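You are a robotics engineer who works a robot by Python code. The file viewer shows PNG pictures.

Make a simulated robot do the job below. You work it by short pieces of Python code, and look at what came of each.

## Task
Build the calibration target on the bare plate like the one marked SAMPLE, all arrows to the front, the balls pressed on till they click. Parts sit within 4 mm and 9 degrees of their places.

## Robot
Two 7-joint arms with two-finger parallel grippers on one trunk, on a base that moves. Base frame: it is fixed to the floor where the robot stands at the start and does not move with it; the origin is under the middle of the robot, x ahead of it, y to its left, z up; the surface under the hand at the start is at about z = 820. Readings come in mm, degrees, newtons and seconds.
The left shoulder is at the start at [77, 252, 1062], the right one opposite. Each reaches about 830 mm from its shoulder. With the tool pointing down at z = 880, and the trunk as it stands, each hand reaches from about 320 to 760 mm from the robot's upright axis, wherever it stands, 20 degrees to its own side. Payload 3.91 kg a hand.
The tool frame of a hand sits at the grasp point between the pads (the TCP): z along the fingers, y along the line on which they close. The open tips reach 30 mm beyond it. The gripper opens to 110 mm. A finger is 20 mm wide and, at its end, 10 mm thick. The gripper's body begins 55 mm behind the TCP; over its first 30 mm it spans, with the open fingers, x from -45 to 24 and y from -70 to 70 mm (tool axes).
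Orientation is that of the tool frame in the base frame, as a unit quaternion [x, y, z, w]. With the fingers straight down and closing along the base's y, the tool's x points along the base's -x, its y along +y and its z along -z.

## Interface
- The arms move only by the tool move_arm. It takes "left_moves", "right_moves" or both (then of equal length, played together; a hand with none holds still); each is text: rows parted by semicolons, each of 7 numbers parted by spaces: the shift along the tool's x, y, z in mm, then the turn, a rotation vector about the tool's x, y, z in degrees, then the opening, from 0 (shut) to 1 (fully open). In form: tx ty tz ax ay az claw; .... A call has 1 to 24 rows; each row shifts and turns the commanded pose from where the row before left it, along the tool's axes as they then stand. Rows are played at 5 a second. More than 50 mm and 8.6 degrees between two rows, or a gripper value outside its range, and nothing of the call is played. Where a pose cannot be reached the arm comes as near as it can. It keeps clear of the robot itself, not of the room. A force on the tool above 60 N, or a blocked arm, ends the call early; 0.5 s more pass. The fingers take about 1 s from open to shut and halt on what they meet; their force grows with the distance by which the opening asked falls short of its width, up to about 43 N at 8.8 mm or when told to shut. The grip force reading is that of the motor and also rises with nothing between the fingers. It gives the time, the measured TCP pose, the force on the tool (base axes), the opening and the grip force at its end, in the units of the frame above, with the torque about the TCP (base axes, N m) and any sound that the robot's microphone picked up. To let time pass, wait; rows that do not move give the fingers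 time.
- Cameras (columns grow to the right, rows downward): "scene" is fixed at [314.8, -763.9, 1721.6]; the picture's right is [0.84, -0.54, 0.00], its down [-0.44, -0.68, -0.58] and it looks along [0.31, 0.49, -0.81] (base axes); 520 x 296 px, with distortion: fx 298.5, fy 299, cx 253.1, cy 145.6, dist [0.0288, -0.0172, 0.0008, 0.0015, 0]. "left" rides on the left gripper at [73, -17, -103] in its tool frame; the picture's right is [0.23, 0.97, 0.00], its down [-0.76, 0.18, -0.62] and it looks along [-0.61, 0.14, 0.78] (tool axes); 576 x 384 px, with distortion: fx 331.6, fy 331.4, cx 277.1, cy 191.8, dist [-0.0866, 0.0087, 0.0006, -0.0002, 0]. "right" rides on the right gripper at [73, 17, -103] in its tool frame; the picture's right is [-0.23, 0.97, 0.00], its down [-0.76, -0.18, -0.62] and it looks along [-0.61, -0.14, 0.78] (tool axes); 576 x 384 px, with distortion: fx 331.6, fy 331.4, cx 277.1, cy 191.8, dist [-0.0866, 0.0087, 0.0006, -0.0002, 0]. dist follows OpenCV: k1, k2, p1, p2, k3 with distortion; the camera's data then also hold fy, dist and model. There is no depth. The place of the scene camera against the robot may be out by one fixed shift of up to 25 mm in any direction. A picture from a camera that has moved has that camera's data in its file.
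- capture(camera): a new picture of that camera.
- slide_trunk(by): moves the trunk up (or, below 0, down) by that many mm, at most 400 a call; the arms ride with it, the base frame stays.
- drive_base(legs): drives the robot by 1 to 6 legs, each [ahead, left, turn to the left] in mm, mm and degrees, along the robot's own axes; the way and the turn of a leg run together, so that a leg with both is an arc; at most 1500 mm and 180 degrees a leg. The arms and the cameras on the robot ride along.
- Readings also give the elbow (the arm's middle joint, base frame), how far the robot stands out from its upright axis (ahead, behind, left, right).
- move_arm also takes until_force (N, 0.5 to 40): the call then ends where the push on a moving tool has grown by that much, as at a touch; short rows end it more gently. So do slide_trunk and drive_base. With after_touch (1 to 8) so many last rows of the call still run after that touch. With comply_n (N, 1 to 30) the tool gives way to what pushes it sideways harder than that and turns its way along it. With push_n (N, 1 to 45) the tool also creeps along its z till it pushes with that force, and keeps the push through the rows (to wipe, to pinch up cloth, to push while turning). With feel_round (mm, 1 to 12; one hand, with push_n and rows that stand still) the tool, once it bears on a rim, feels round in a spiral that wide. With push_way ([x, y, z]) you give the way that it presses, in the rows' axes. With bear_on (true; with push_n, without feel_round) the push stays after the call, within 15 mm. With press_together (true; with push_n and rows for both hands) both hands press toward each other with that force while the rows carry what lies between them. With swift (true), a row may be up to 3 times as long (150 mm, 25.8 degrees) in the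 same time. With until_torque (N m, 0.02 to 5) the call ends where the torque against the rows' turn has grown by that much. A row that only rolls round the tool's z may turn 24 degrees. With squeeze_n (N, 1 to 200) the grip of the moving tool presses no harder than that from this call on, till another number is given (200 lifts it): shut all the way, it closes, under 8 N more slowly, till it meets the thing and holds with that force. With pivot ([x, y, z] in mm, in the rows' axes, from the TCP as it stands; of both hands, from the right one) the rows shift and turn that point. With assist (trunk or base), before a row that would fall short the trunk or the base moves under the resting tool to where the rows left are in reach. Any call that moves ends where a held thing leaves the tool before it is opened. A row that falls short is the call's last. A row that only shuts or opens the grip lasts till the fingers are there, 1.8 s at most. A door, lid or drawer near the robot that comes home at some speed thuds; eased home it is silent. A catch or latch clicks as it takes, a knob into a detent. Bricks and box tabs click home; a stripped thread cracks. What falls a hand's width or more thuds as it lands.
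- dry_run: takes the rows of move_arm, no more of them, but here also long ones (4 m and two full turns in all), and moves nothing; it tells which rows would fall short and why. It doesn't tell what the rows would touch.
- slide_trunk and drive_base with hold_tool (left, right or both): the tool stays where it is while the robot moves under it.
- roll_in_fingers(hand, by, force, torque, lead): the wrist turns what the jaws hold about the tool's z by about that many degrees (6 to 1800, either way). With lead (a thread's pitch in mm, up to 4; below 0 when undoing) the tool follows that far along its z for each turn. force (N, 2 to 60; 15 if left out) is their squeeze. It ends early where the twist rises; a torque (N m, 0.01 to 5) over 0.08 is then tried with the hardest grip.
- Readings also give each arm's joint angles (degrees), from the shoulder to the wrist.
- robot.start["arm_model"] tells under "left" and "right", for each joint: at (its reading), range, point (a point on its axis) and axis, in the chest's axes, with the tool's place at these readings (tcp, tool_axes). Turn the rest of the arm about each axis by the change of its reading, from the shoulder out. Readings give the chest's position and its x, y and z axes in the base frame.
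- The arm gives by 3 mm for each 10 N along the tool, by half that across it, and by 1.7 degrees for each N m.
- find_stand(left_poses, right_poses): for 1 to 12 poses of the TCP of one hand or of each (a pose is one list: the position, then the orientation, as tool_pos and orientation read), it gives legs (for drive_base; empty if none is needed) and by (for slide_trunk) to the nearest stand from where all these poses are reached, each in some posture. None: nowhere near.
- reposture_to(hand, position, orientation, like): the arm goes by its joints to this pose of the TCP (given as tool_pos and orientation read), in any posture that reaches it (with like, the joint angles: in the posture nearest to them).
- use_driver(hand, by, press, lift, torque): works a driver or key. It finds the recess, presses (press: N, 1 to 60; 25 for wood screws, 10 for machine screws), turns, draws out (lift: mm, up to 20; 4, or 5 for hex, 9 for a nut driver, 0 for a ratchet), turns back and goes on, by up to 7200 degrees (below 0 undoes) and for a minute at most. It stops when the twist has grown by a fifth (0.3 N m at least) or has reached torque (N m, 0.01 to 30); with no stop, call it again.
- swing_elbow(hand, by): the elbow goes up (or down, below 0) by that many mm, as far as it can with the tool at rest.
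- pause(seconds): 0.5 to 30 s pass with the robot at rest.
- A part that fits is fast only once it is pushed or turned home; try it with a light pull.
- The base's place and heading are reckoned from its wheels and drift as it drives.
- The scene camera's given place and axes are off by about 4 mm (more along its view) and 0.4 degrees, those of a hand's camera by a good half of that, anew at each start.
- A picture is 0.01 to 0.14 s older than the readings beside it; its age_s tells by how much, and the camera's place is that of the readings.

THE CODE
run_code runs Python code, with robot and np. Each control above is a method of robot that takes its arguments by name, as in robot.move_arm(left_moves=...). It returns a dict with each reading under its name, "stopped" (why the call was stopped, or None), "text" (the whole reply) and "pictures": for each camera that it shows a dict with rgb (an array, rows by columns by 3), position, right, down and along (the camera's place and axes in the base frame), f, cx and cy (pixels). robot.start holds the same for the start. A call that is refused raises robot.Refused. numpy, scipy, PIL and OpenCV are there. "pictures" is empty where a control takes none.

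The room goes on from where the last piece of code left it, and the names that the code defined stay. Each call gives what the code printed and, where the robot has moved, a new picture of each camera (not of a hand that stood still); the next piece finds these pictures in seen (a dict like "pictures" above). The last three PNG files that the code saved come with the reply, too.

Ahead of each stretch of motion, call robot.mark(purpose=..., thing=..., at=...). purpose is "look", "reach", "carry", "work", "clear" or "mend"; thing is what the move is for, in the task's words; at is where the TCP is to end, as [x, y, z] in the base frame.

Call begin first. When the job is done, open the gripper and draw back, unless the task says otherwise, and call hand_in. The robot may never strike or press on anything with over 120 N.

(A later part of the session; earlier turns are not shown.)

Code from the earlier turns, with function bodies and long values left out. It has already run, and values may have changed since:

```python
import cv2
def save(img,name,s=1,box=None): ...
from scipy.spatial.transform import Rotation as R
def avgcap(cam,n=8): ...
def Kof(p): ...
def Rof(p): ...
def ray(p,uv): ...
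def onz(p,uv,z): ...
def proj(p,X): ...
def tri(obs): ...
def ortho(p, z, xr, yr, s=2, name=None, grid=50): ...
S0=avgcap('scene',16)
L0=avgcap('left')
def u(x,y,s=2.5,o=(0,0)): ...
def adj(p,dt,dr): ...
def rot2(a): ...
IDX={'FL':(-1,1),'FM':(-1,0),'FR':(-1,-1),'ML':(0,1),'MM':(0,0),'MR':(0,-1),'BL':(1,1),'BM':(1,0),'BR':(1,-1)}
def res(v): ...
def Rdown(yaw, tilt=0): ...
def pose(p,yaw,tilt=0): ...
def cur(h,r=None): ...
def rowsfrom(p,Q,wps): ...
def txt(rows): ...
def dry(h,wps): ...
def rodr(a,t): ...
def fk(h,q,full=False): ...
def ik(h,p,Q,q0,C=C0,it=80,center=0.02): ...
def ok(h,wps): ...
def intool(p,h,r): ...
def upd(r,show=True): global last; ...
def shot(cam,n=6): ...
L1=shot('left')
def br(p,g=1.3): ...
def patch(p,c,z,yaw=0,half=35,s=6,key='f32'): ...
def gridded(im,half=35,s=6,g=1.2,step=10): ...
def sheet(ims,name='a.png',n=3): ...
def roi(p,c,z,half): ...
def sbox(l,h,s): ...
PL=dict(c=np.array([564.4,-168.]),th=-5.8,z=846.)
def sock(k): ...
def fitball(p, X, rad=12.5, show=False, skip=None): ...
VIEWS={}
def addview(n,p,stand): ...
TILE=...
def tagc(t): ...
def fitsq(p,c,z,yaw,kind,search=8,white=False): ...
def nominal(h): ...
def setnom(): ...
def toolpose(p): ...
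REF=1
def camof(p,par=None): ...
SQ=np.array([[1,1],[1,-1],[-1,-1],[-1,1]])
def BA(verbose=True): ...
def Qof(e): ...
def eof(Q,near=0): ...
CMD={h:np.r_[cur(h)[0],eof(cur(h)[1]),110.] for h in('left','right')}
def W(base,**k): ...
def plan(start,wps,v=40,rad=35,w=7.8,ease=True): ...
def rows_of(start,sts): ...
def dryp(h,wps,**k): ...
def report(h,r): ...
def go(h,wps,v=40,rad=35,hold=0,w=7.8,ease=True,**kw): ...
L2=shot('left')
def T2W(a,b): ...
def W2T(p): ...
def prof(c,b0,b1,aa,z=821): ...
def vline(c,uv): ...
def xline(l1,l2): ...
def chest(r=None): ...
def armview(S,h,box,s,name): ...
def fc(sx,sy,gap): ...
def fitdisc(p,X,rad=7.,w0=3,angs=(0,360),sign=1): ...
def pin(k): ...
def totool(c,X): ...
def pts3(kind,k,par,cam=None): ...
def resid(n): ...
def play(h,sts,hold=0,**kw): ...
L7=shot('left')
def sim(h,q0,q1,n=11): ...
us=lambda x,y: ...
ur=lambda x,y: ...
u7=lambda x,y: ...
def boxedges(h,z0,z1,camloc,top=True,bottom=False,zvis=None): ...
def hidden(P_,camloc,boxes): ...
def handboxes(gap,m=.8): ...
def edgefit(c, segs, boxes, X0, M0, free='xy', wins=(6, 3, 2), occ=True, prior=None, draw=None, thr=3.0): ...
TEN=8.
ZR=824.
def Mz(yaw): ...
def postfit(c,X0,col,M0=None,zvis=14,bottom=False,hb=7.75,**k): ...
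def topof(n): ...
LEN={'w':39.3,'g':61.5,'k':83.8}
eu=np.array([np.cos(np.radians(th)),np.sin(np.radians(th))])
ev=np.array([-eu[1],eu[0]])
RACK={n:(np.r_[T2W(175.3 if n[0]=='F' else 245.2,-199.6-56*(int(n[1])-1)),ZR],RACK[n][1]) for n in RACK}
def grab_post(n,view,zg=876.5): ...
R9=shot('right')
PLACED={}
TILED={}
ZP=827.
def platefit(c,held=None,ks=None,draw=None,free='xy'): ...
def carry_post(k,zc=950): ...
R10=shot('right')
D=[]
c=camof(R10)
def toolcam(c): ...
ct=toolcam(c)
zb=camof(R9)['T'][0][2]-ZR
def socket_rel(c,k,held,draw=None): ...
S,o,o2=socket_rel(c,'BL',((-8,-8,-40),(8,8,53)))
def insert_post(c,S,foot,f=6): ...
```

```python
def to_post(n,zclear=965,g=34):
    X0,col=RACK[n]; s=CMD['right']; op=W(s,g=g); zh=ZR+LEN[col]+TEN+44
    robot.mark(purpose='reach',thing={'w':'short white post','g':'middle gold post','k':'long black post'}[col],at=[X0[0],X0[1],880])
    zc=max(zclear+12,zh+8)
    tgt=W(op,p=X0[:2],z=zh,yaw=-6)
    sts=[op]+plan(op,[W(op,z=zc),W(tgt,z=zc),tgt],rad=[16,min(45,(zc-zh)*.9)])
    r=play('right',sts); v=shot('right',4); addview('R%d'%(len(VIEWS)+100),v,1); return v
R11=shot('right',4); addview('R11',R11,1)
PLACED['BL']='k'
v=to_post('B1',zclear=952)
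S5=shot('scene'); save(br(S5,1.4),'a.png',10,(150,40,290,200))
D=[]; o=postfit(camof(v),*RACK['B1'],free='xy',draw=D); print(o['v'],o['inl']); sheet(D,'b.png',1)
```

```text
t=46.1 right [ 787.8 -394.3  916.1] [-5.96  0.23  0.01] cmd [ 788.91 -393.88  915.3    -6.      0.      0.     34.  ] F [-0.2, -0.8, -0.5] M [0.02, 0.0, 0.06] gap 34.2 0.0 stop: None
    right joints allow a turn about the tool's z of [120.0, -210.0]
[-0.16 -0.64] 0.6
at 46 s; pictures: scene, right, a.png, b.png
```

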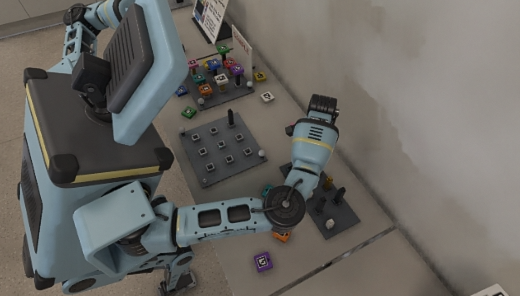

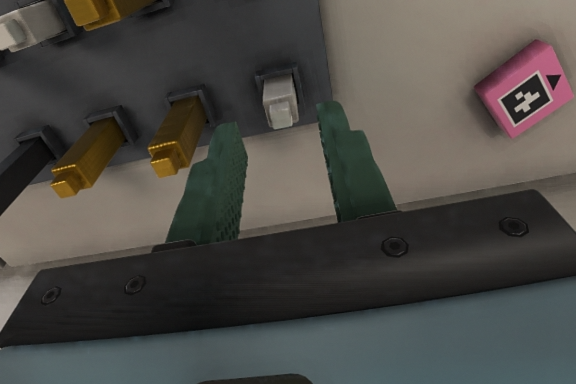

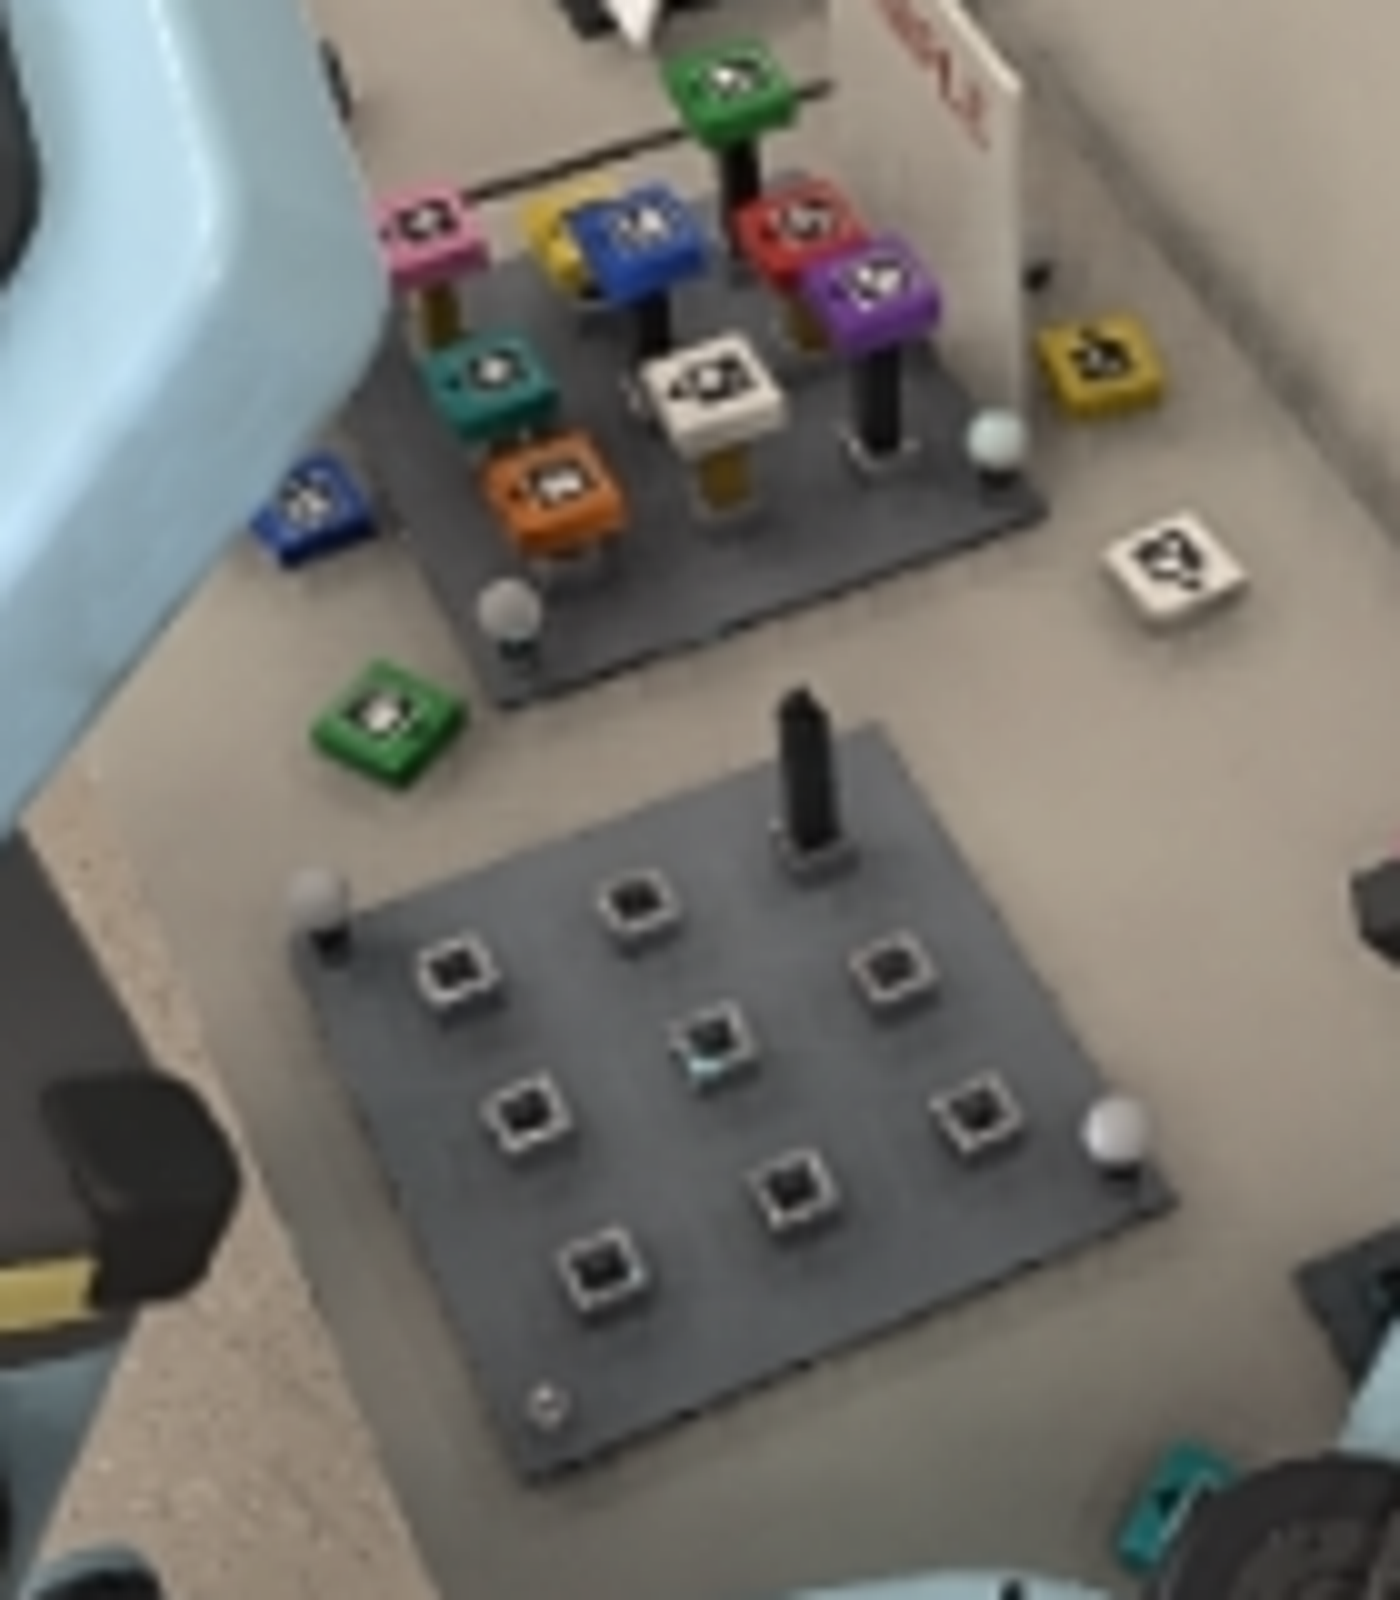

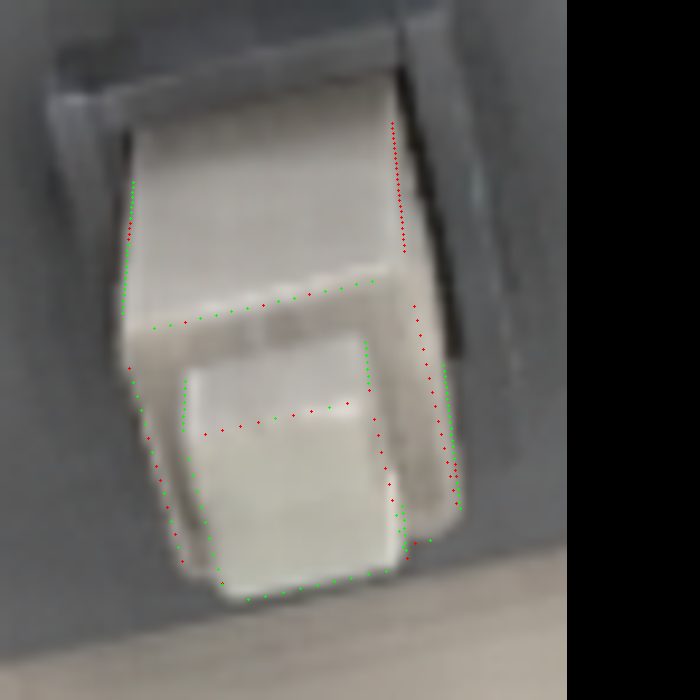

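```python
ZP=824.5
def surf(lo,hi,st=4):
    g=[np.linspace(a,b,max(2,int((b-a)/st)+1)) for a,b in zip(lo,hi)]; P_=np.array(np.meshgrid(*g,indexing='ij')).reshape(3,-1).T
    return P_[((P_==np.array(lo))|(P_==np.array(hi))).any(1)]
def handpts(h,gap,held=None):
    g=gap/2; s=-1 if h=='left' else 1; out={}
    out['finger']=np.vstack([surf((-10,min(k*g,k*(g+t)),z0),(11,max(k*g,k*(g+t)),z1),3) for k in(1,-1) for t,z0,z1 in((10.5,8,30),(17,-55,8))])
    out['body']=np.vstack([surf((-24,-62,-95),(24,62,-55),5),surf((-45,-25,-130),(24,25,-60),5),surf((-40,-40,-230),(40,40,-120),6)])
    out['camera']=surf((55,17*s-20,-135),(102,17*s+20,-88),5)
    if held is not None: out['held']=surf(*held,3)
    return out
INRACK=set(RACK)-{'F1'}; LOOSE=set(TILE); BALLS={'FL','BR'}
SC=np.array([118.5+0,325.]) # sample centre in table axes
def obstacles():
    B={}
    def add(n,ab,h,z0,z1): B[n]=(np.r_[ab[0]-h,ab[1]-h,z0],np.r_[ab[0]+h,ab[1]+h,z1])
    for n in INRACK: add('rack'+n,W2T(RACK[n][0]),8.5,820,ZR+LEN[RACK[n][1]]+TEN)
    for k in IDX: add('sock'+k,np.array(IDX[k])*72,13,820,845)
    for k,col in PLACED.items():
        add('post'+k,np.array(IDX[k])*72,8.5,820,ZP+LEN[col]+TEN)
        if k in TILED: add('tile'+k,np.array(IDX[k])*72,23,ZP+LEN[col],ZP+LEN[col]+16)
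    for k in BALLS: add('ball'+k,np.array(IDX[k])*[108,112],12.5,820,871)
    for k in LOOSE: add('loose'+k,W2T(TILE[k]),26,820,836)
    for k,col in dict(FL='g',FM='w',FR='w',ML='w',MM='k',MR='g',BL='k',BM='g',BR='k').items(): add('sample'+k,SC+np.array(IDX[k])*72,23,820,ZP+LEN[col]+17)
    for k in('FL','FR','BR'): add('sball'+k,SC+np.array(IDX[k])*[108,112],12.5,820,871)
    B['sign']=(np.array([239,234,820.]),np.array([246,417,1016.])); B['wall']=(np.array([382,-2000,0.]),np.array([500,2000,2500.]))
    B['poster']=(np.array([150,520,820.]),np.array([385,800,1200.]))
    return B
def clearance(h,sts,gap=None,held=None,skip=(),top=4,start=None):
    B={k:v for k,v in obstacles().items() if k not in skip}; lo=np.array([v[0] for v in B.values()]); hi=np.array([v[1] for v in B.values()]); names=list(B); res={}
    al=[CMD[h] if start is None else start]+list(sts); dense=[]
    for A,Bq in zip(al[:-1],al[1:]):
        n=max(1,int(np.linalg.norm((Bq-A)[:3])/8),int(np.abs(Bq-A)[3:6].max()/4)); dense+=[A+(Bq-A)*(i+1)/n for i in range(n)]
    cache={}
    for s in dense:
        g=round(gap if gap is not None else s[6]); hp=cache.setdefault(g,None) or handpts(h,g,held); cache[g]=hp; M=Qof(s[3:6]).as_matrix()
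        for part,P_ in hp.items():
            Wd=s[:3]+P_@M.T; Tt=np.c_[(Wd[:,:2]-PL['c'])@np.c_[eu,ev],Wd[:,2]]
            near=((lo<Tt.max(0)+30)&(hi>Tt.min(0)-30)).all(1)
            for i in np.where(near)[0]:
                q=np.maximum(lo[i]-Tt,Tt-hi[i]); d=(np.linalg.norm(np.maximum(q,0),axis=1)+np.minimum(q.max(1),0)).min()
                if d<res.get((part,names[i]),(99,))[0]: res[(part,names[i])]=(round(float(d),1),s[:4].round(0).tolist())
    return sorted(((v[0],k,v[1]) for k,v in res.items()))[:top]
# sample centre from its balls and tiles
print('sample FR ball',W2T(tri([(camof(S0),u(561,945,11,(150,15))),(camof(L0),u(718,433)),(camof(L7),(81,41))])[0]),tri([(camof(S0),u(561,945,11,(150,15))),(camof(L0),u(718,433)),(camof(L7),(81,41))]))
print('sample orange tag',tri([(camof(S0),u(617,803,11,(150,15))),(camof(L0),u(766,534)),(camof(L7),u(1440-1190,960-650)),(camof(L1),u(848,548,5.5,(330,40)))]))
print('sample blue tag',tri([(camof(S0),u(708,522,11,(150,15))),(camof(L1),u(986,1018,5.5,(330,40)))]))
print('sample purple tag',tri([(camof(S0),u(963,583,11,(150,15))),(camof(L2),u(1203,578,8,(400,150)))]))
X,r=grab_post('B1',v,zg=879.5); INRACK.discard('B1')
g1=shot('right',2); zb=camof(g1)['T'][0][2]-ZR; print(zb)
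HELD=lambda col:((-8,-8,zb-LEN[col]-TEN),(8,8,zb))
def carry_post(k,col,zc=950,zh=923):
    s=CMD['right']; T=sock(k); robot.mark(purpose='carry',thing='post',at=[T[0],T[1],879])
    wps=[W(s,z=zc),W(s,p=T[:2],z=zc),W(s,p=T[:2],z=zh)]
    up=[W(s,dz=6),W(s,dz=17)]
    sts=up+plan(up[-1],wps,rad=[min(45,zc-up[-1][2]-12),min(35,zc-zh-5)],ease=True)[1:]
    cl=clearance('right',sts,16,HELD(col)); print(cl)
    if cl and cl[0][0]<10: raise RuntimeError('tight')
    r=play('right',sts); v=shot('right',4); addview('R%d'%(len(VIEWS)+100),v,1); return v
v=carry_post('ML','w')
save(br(v,1.6),'a.png',4.5,(120,0,440,260))
```

```text
sample FR ball [  7.24 217.91] (array([595.41,  46.  , 860.24]), [array([-0.1,  0.1]), array([-0.1,  0.2]), array([-0. ,  0.6])])
sample orange tag (array([638.89,  81.71, 879.62]), [array([-0.2, -0.1]), array([-0.7, -0.3]), array([0.7, 0.4]), array([-0.4,  0.4])])
sample blue tag (array([722.54, 156.49, 918.64]), [array([-0., -0.]), array([-0., -0.])])
sample purple tag (array([781.  ,  66.97, 926.78]), [array([ 0.1, -0.1]), array([ 0.1, -0.5])])
post B1 [-0.18 -0.63] 0.66
 t=47.8 right [ 789.1 -395.6  878.8] [-5.96  0.23  0.01] cmd [ 788.91 -393.72  878.65   -6.      0.      0.      0.  ] F [0.7, 0.2, -0.9] M [0.01, -0.01, -0.03] gap 14.8 43.1 stop: None
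    right joints allow a turn about the tool's z of [130.0, -210.0]
55.476343255318966
[(22.4, ('finger', 'postBL'), [609.0, -147.0, 950.0, -6.0]), (22.5, ('held', 'sockML'), [573.0, -98.0, 923.0, -6.0]), (22.7, ('finger', 'rackB2'), [789.0, -394.0, 896.0, -6.0]), (27.8, ('held', 'ballBR'), [698.0, -269.0, 950.0, -6.0])]
 t=51.1 right [572.8 -98.8 924.1] [-6.07 -0.11 -0.01] cmd [573.12 -98.38 923.    -6.     0.     0.     0.  ] F [-0.1, -0.4, -0.2] M [-0.01, -0.05, 0.03] gap 14.8 43.0 stop: None
    right joints allow a turn about the tool's z of [70.0, -270.0]
at 51 s; pictures: scene, right, a.png
```

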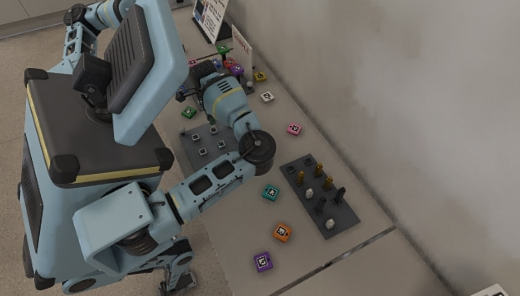

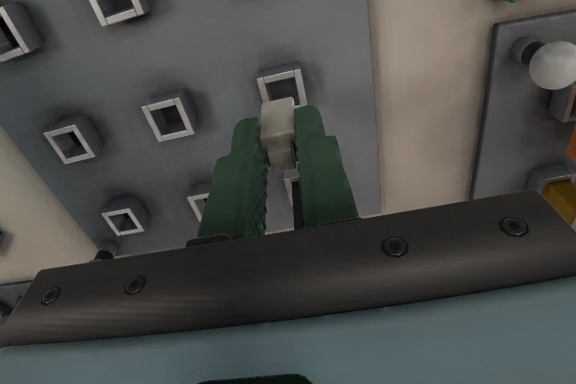

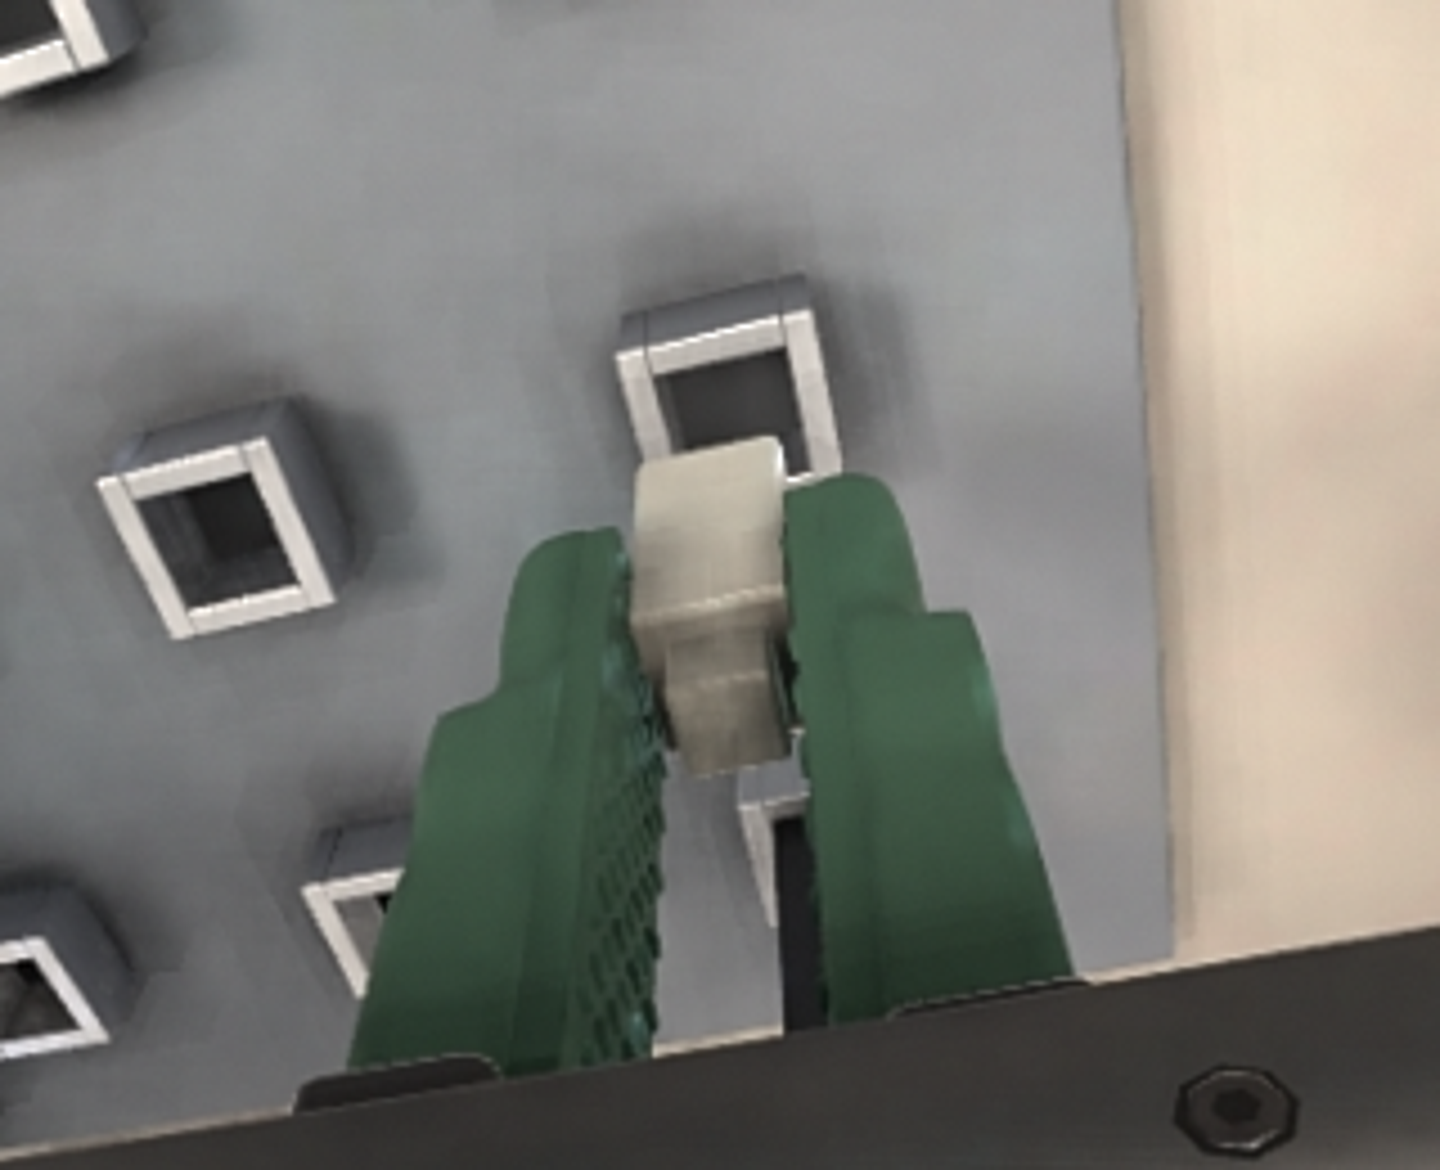

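```python
SC=np.array([115.,330.])
def foot_of(c,zb):
    ct=toolcam(c); xs=np.arange(3,12,.05); img=np.log(c['f32']+15); G=0
    for y in np.arange(-4.5,4.1,.5):
        uv=proj(ct,np.c_[xs,np.full(len(xs),y),np.full(len(xs),zb)]).astype(np.float32)
        I=cv2.remap(img,uv[:,0][None],uv[:,1][None],cv2.INTER_CUBIC)[0]; G=G+np.linalg.norm(I[16:]-I[:-16],axis=1)
    x=xs[G.argmax()+8]; print(' foot edge x %.2f strength %.1f'%(x,G.max())); return np.array([x-7.85,-.35,zb])
print(foot_of(camof(R10),52.6))
c=camof(v); ft=foot_of(c,zb); print(onz(toolcam(c),[u(637,462,4.5,(120,0)),u(781,435,4.5,(120,0))],zb))
S,o,o2=socket_rel(c,'ML',HELD('w'))
r,z0=insert_post(c,S,ft)
```

```text
foot edge x 7.15 strength 2.1
[-0.7  -0.35 52.6 ]
 foot edge x 6.65 strength 25.7
[[ 6.7  -8.55 55.48]
 [ 6.15  7.94 55.48]]
 plate fit [ 0.41  1.    0.21 -0.25] 772 0.98 socket alone (array([0.  , 0.02]), 99, np.float64(1.0))
 shift [  0.36   1.48 -24.81]
 t=54.4 right [574.6 -96.8 880.5] [-6.07  0.01 -0.11] cmd [573.47 -96.9  880.5   -6.     0.     0.     0.  ] F [0.1, 0.2, 0.9] M [0.02, 0.0, -0.01] gap 14.8 42.8 stop: stopped in row 13 (right hand): the force on the tool changed by as much as was asked; the commanded pose now lies on the row's line, as far along as the tool got
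    right joints allow a turn about the tool's z of [70.0, -270.0]
 depth below rim 17.7
at 54 s; pictures: scene, right
```

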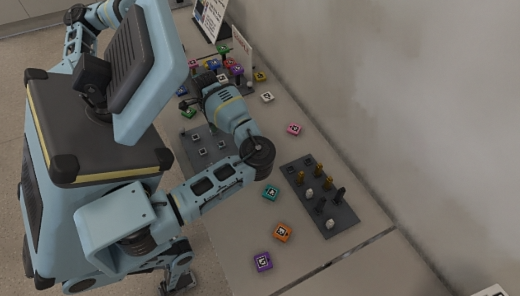

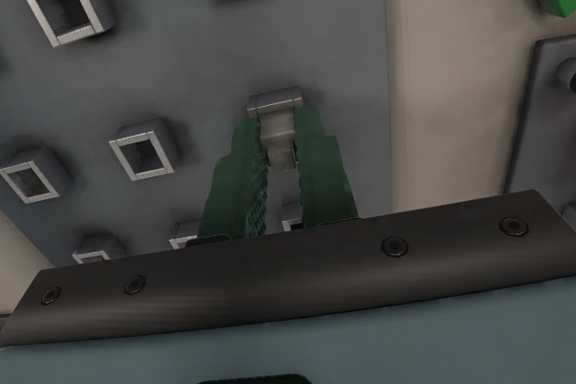

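```python
def check(h,sts,gap=None,held=None,minc=8,skip=()):
    cl=clearance(h,sts,gap,held,skip,top=2); print(' clearance',cl)
    if cl and cl[0][0]<minc: raise RuntimeError('tight')
    ss=list(sts)
    while len(ss)>24: ss=ss[::-1][::2][::-1]
    t=robot.dry_run(**{h+'_moves':txt(rows_of(CMD[h],ss))})['text']
    if 'every row' not in t: raise RuntimeError(t)
def look(h,n=4):
    v=shot(h,n); addview('%s%d'%(h[0].upper(),len(VIEWS)+100),v,REF); return v
def to_post(n,k_from,zc=None,g=34):
    X0,col=RACK[n]; s=CMD['right']; op=W(s,g=g); zh=ZR+LEN[col]+TEN+44
    tgt=W(op,p=X0[:2],z=zh,yaw=-6); z1=ZP+LEN[PLACED[k_from]]+TEN+38
    for zc in np.arange(max(z1+12,zh+8),1010,8.):
        sts=[op]+plan(op,[W(op,z=zc),W(tgt,z=zc),tgt],rad=[min(40,zc-z1+10),min(45,(zc-zh)*.9)])
        cl=clearance('right',sts[1:],skip=('sock'+k_from,),start=op,top=1)
        if not cl or cl[0][0]>=7.5: break
    check('right',sts[1:],minc=7,skip=('sock'+k_from,),gap=g)
    robot.mark(purpose='reach',thing={'w':'short white post','g':'middle gold post','k':'long black post'}[col],at=[X0[0],X0[1],880])
    r=play('right',sts); return look('right')
def carry_post(k,col,zh=923):
    s=CMD['right']; T=sock(k); up=[W(s,dz=6),W(s,dz=17)]
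    for zc in np.arange(945,1020,8.):
        wps=[W(s,z=zc),W(s,p=T[:2],z=zc),W(s,p=T[:2],z=zh)]
        sts=up+plan(up[-1],wps,rad=[min(45,zc-up[-1][2]-12),min(35,zc-zh-5)],ease=True)[1:]
        cl=clearance('right',sts,16,HELD(col),top=1)
        if not cl or cl[0][0]>=15: break
    check('right',sts,16,HELD(col),12)
    robot.mark(purpose='carry',thing='post',at=[T[0],T[1],880])
    r=play('right',sts); return look('right')
def do_post(n,k,k_from):
    global zb,v,c,S,ft,z0
    col=RACK[n][1]; v=to_post(n,k_from)
    X,r=grab_post(n,v,zg=879.5); INRACK.discard(n)
    if not 13<r['right_finger_gap']<17.5: raise RuntimeError('grip')
    zb=camof(shot('right',1))['T'][0][2]-ZR; zb=(zb+CMD['right'][2]+.4-ZR)/2
    v=carry_post(k,col); c=camof(v); save(br(v,1.6),'a.png',3,(120,0,440,260))
    ft=foot_of(c,zb); S,o,o2=socket_rel(c,k,HELD(col))
    if abs(ft[0]+.6)>2 or o['inl']<.75 or np.abs(o['v']).max()>3.5: raise RuntimeError('look')
    r,z0=insert_post(c,S,ft)
    if z0-CMD['right'][2]<16: raise RuntimeError('not home')
    PLACED[k]=col
PLACED['ML']='w'
do_post('F2','FL','ML')
```

```text
clearance [(7.0, ('finger', 'postML'), [573.0, -97.0, 894.0, -6.0]), (16.4, ('finger', 'rackF2'), [714.0, -442.0, 938.0, -6.0])]
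 t=59.1 right [ 715.  -442.5  937.1] [-6.07  0.01 -0.11] cmd [ 713.59 -442.35  937.5    -6.      0.      0.     34.  ] F [-0.2, 0.0, 0.5] M [-0.01, 0.0, 0.01] gap 33.6 0.1 stop: None
    right joints allow a turn about the tool's z of [120.0, -220.0]
post F2 [0.73 0.51] 0.63
 t=61.1 right [ 712.8 -442.9  880.6] [-6.07  0.01 -0.11] cmd [ 712.91 -441.91  879.65   -6.      0.      0.      0.  ] F [0.3, 0.1, 2.0] M [-0.03, 0.02, 0.03] gap 14.8 42.5 stop: None
    right joints allow a turn about the tool's z of [120.0, -220.0]
 clearance [(18.3, ('held', 'ballBR'), [636.0, -315.0, 945.0, -6.0]), (21.6, ('held', 'sockFL'), [502.0, -91.0, 923.0, -6.0])]
 t=64.6 right [501.8 -93.6 922.5] [-6.07  0.01 -0.11] cmd [501.5  -90.93 923.    -6.     0.     0.     0.  ] F [0.3, 0.1, -0.3] M [-0.03, -0.01, -0.01] gap 14.8 43.5 stop: None
    right joints allow a turn about the tool's z of [60.0, -280.0]
 foot edge x 6.60 strength 10.7
 plate fit [ 1.05 -0.13 -0.44 -0.16] 608 1.0 socket alone (array([ 0.  , -0.02]), 100, np.float64(1.0))
 shift [ -0.46   3.16 -22.62]
 t=66.7 right [503.1 -87.8 898. ] [-6.07 -0.    0.  ] cmd [501.04 -87.77 898.    -6.     0.     0.     0.  ] F [0.9, 0.1, -0.1] M [-0.02, -0.04, -0.01] gap 14.8 43.1 stop: stopped in row 8 (right hand): the force on the tool changed by as much as was asked; the commanded pose now lies on the row's line, as far along as the tool got
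    right joints allow a turn about the tool's z of [60.0, -280.0]
 depth below rim 2.4
Traceback (most recent call last):
  File "code59", line 44, in <module>
    do_post('F2','FL','ML')
    ~~~~~~~^^^^^^^^^^^^^^^^
  File "code59", line 41, in do_post
    if z0-CMD['right'][2]<16: raise RuntimeError('not home')
                              ^^^^^^^^^^^^^^^^^^^^^^^^^^^^^^
RuntimeError: not home
at 67 s; pictures: scene, right, a.png
```

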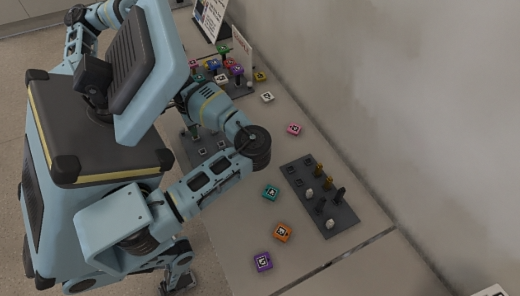

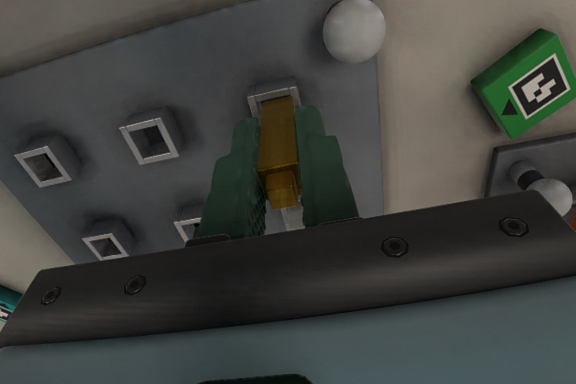

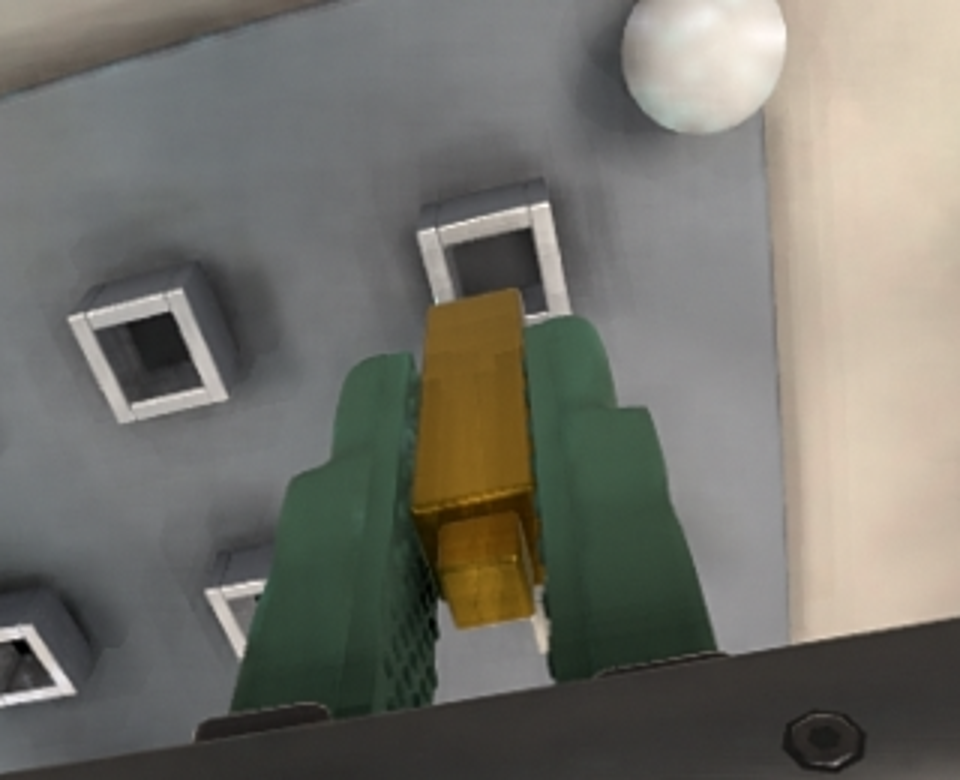

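```python
v=look('right'); c=camof(v); ft=foot_of(c,zb); S,o,o2=socket_rel(c,'FL',HELD('g'))
print(S-(c['T'][0]+c['T'][1]@ft), S, sock('FL'), c['T'][0])
save(br(v,1.8),'a.png',9,(220,60,340,220))
```

```text
foot edge x 7.35 strength 26.0
 plate fit [ 0.81  0.85  0.43 -0.14] 532 0.98 socket alone (array([0.07, 0.11]), 43, np.float64(0.91))
[-0.31 -1.79  2.66] [502.59 -90.01 844.62] [501.5  -90.93 844.19] [502.5  -87.83 898.33]
at 67 s; pictures: a.png
```

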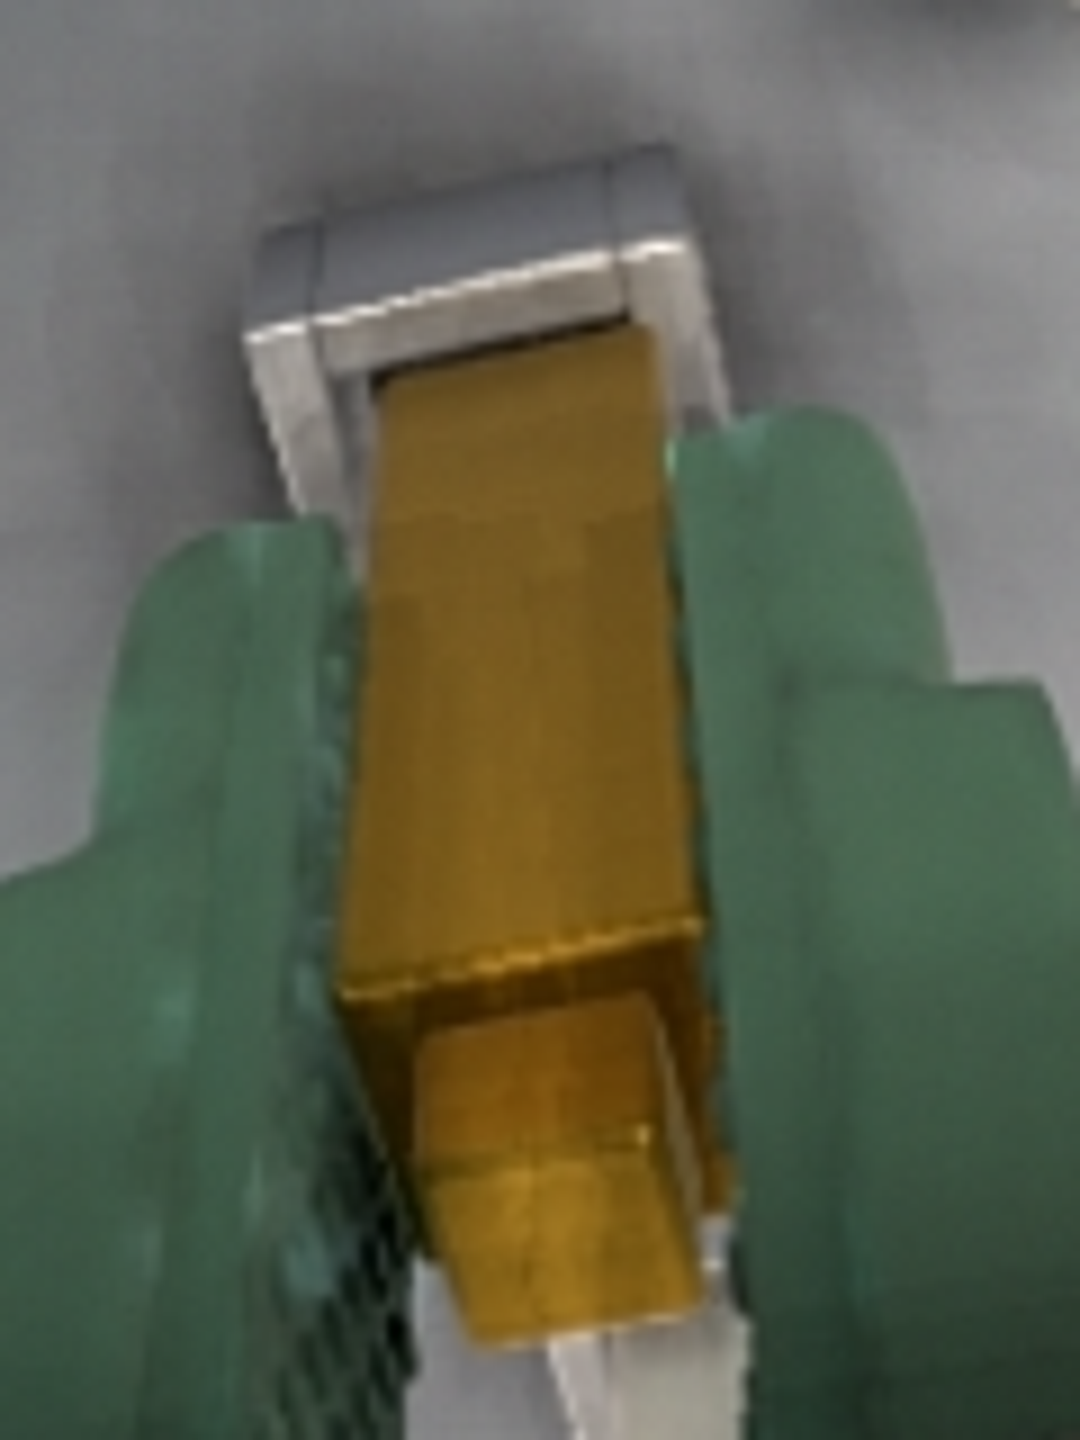

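```python
d=S-(c['T'][0]+c['T'][1]@ft); s=CMD['right']; a=W(s,p=s[:2]+[-.2,-2.0])
robot.mark(purpose='mend',thing='post',at=[a[0],a[1],880])
r=play('right',[W(a,z=s[2]+1.5),W(a,z=s[2]+1)]+[W(a,z=z) for z in np.arange(s[2]-1.5,875,-3.)],until_force=6)
print(z0-CMD['right'][2])
```

```text
t=69.3 right [502.4 -88.6 881.4] [-6.07  0.01 -0.11] cmd [500.84 -89.77 881.4   -6.     0.     0.     0.  ] F [0.9, -0.4, 1.1] M [-0.01, 0.01, -0.02] gap 14.8 43.3 stop: stopped in row 10 (right hand): the force on the tool changed by as much as was asked; the commanded pose now lies on the row's line, as far along as the tool got
    right joints allow a turn about the tool's z of [60.0, -280.0]
18.976169761316896
at 69 s; pictures: scene, right
```

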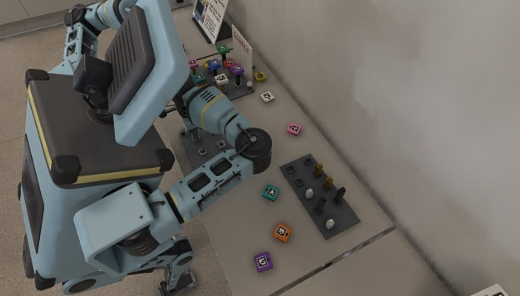

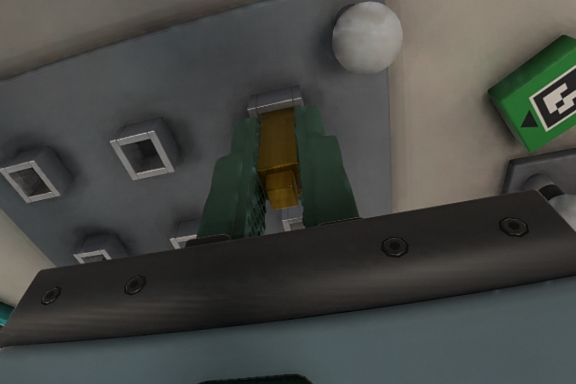

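```python
PLACED['FL']='g'
def carry_post(k,col):
    s=CMD['right']; T=sock(k); up=[W(s,dz=6),W(s,dz=17)]; zh=PL['z']+zb+7; P_=T[:2]+[-.3,.8]
    for zc in np.arange(945,1020,8.):
        wps=[W(s,z=zc),W(s,p=P_,z=zc),W(s,p=P_,z=zh+8)]
        sts=up+plan(up[-1],wps,rad=[min(45,zc-up[-1][2]-12),min(35,zc-zh-15)],ease=True)[1:]+[W(s,p=P_,z=zh+2.5),W(s,p=P_,z=zh)]
        cl=clearance('right',sts,16,HELD(col),top=1,skip=('sock'+k,))
        if not cl or cl[0][0]>=15: break
    check('right',sts,16,HELD(col),12,skip=('sock'+k,))
    robot.mark(purpose='carry',thing='post',at=[T[0],T[1],880])
    r=play('right',sts,hold=1); return look('right')
def insert_post(c,S,foot,f=6):
    d=S-(c['T'][0]+c['T'][1]@np.array(foot)); print(' shift',d)
    a=W(CMD['right'],p=CMD['right'][:2]+d[:2]*.85); z0=a[2]+d[2]
    zs=[a[2]-2]+list(np.arange(z0+2,z0-25,-3.5))
    r=play('right',[W(a,z=z) for z in zs],until_force=f)
    print(' depth below rim %.1f'%(z0-CMD['right'][2])); return r,z0
do_post('B2','BM','FL')
```

```text
clearance [(7.4, ('finger', 'postFL'), [501.0, -90.0, 895.0, -6.0]), (11.8, ('finger', 'ballFL'), [501.0, -90.0, 895.0, -6.0])]
 t=73.8 right [ 785.3 -450.9  938.1] [-6.07  0.01 -0.11] cmd [ 783.12 -449.58  937.5    -6.      0.      0.     34.  ] F [0.0, -0.4, -0.4] M [0.02, 0.0, 0.01] gap 33.8 0.1 stop: None
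    right joints allow a turn about the tool's z of [130.0, -210.0]
post B2 [-0.08 -0.49] 0.55
 t=75.2 right [ 783.  -449.4  878. ] [-5.96  0.11  0.01] cmd [ 780.87 -448.41  879.16   -6.      0.      0.      0.  ] F [0.2, 1.1, 0.7] M [-0.01, 0.0, 0.0] gap 15.2 43.1 stop: None
    right joints allow a turn about the tool's z of [130.0, -210.0]
 clearance [(19.7, ('held', 'ballBR'), [689.0, -275.0, 945.0, -6.0]), (23.4, ('finger', 'rackB3'), [781.0, -448.0, 885.0, -6.0])]
 t=78.3 right [ 636.6 -177.6  905.1] [-5.96 -0.    0.  ] cmd [ 636.98 -176.64  906.09   -6.      0.      0.      0.  ] F [-0.1, 0.6, -0.4] M [-0.02, 0.01, -0.02] gap 15.2 42.9 stop: None
    right joints allow a turn about the tool's z of [80.0, -260.0]
 foot edge x 10.50 strength 23.8
 plate fit [-0.03  0.87 -0.32 -0.15] 370 0.97 socket alone (array([-0.01, -0.04]), 72, np.float64(1.0))
Traceback (most recent call last):
  File "code62", line 19, in <module>
    do_post('B2','BM','FL')
    ~~~~~~~^^^^^^^^^^^^^^^^
  File "code59", line 39, in do_post
    if abs(ft[0]+.6)>2 or o['inl']<.75 or np.abs(o['v']).max()>3.5: raise RuntimeError('look')
                                                                    ^^^^^^^^^^^^^^^^^^^^^^^^^^
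RuntimeError: look
at 78 s; pictures: scene, right, a.png
```

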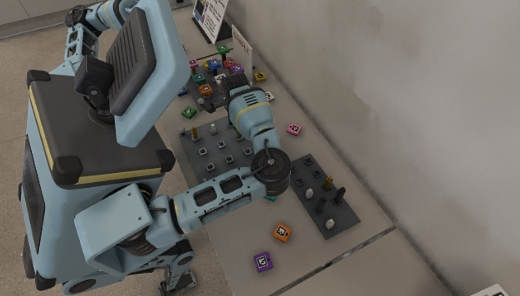

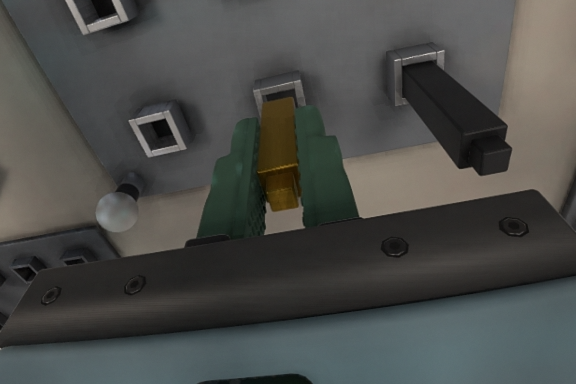

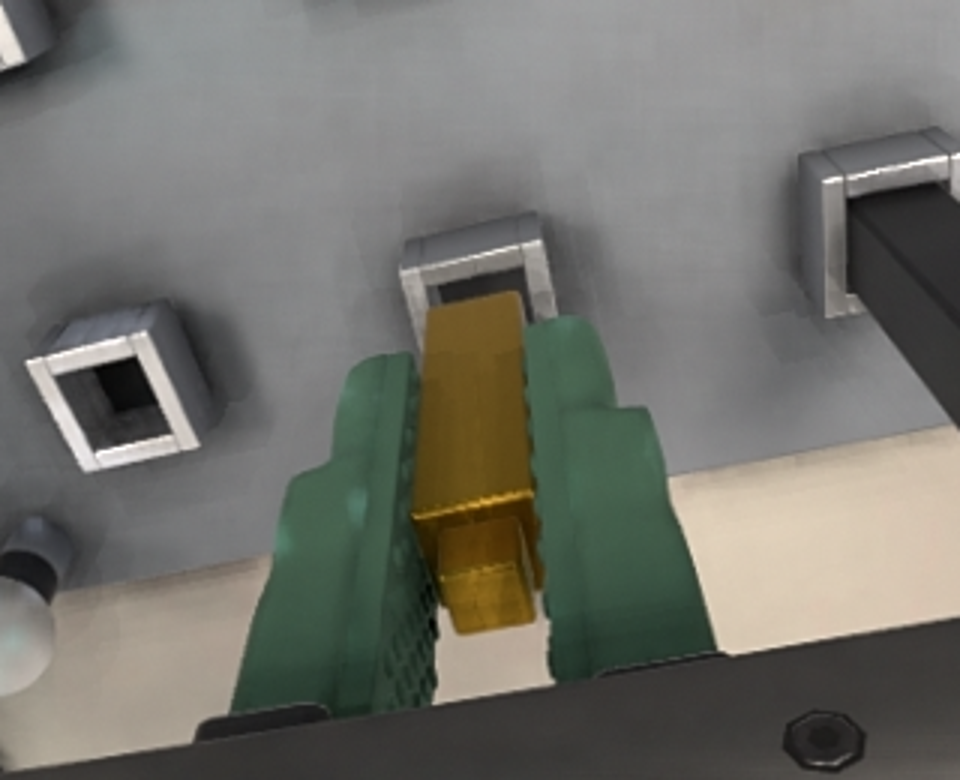

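```python
def foot_of(c,zb):
    ct=toolcam(c); xs=np.arange(4,9.2,.05); img=np.log(c['f32']+15); G=0
    for y in np.arange(-4.5,4.1,.5):
        uv=proj(ct,np.c_[xs,np.full(len(xs),y),np.full(len(xs),zb)]).astype(np.float32)
        I=cv2.remap(img,uv[:,0][None],uv[:,1][None],cv2.INTER_CUBIC)[0]; G=G+np.linalg.norm(I[16:]-I[:-16],axis=1)
    x=xs[G.argmax()+8]; print(' foot edge x %.2f strength %.1f'%(x,G.max())); return np.array([x-7.85,-.35,zb])
ft=foot_of(c,zb)
D=[]; o=postfit(c,np.r_[sock('BL')[:2],ZP],'k',zvis=24,free='z',wins=(3,3,1.5),draw=D); print('BL post height error',o['v'],o['inl'])
assert abs(ft[0]+.8)<1.6
r,z0=insert_post(c,S,ft)
```

```text
foot edge x 6.90 strength 14.7
BL post height error [3.02] 0.4
 shift [-0.11  0.8  -6.47]
 t=81.0 right [ 637.9 -176.9  880.7] [-5.96  0.11  0.01] cmd [ 636.89 -175.96  880.7    -6.      0.      0.      0.  ] F [0.2, -0.6, 1.6] M [-0.01, -0.03, 0.02] gap 15.2 42.9 stop: stopped in row 9 (right hand): the force on the tool changed by as much as was asked; the commanded pose now lies on the row's line, as far along as the tool got
    right joints allow a turn about the tool's z of [80.0, -260.0]
 depth below rim 18.9
at 81 s; pictures: scene, right
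```

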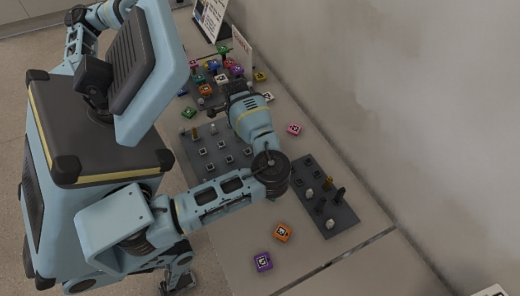

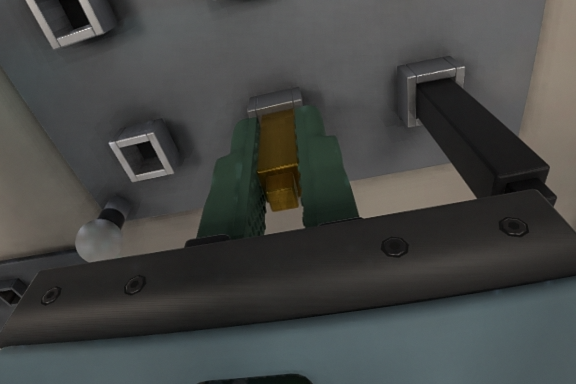

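```python
PLACED['BM']='g'
do_post('F4','MM','BM')
```

```text
clearance [(7.1, ('finger', 'postBM'), [637.0, -176.0, 925.0, -6.0]), (16.4, ('finger', 'rackF4'), [702.0, -554.0, 960.0, -6.0])]
 t=84.8 right [ 703.2 -553.2  958.5] [-5.96 -0.    0.  ] cmd [ 702.01 -553.75  959.8    -6.      0.      0.     34.  ] F [-0.7, 0.8, 0.1] M [0.0, -0.04, 0.0] gap 33.8 0.0 stop: None
    right joints allow a turn about the tool's z of [130.0, -210.0]
post F4 [0.78 0.33] 0.59
 t=86.6 right [ 701.4 -555.   879.7] [-5.96  0.11  0.01] cmd [ 701.8  -554.47  879.86   -6.      0.      0.      0.  ] F [-0.3, -0.4, 1.1] M [-0.05, 0.0, -0.02] gap 15.2 43.2 stop: None
    right joints allow a turn about the tool's z of [130.0, -210.0]
 clearance [(17.2, ('held', 'rackF3'), [690.0, -520.0, 943.0, -6.0]), (22.7, ('finger', 'rackF5'), [702.0, -554.0, 886.0, -6.0])]
 t=90.3 right [ 565.5 -167.3  907.4] [-5.96 -0.    0.  ] cmd [ 565.37 -169.19  907.16   -6.      0.      0.      0.  ] F [0.1, -0.4, -0.8] M [0.0, -0.02, 0.04] gap 15.3 43.3 stop: None
    right joints allow a turn about the tool's z of [70.0, -270.0]
 foot edge x 6.85 strength 3.4
 plate fit [ 0.28  0.8   0.18 -0.11] 446 0.97 socket alone (array([0.03, 0.12]), 65, np.float64(1.0))
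 shift [-0.14 -0.88 -6.52]
 t=92.8 right [ 565.9 -169.4  881.7] [-5.96  0.11  0.01] cmd [ 565.25 -169.94  881.7    -6.      0.      0.      0.  ] F [-0.1, 0.5, 1.1] M [-0.03, 0.0, -0.01] gap 15.3 43.1 stop: stopped in row 9 (right hand): the force on the tool changed by as much as was asked; the commanded pose now lies on the row's line, as far along as the tool got
    right joints allow a turn about the tool's z of [70.0, -270.0]
 depth below rim 18.9
at 93 s; pictures: scene, right, a.png
```

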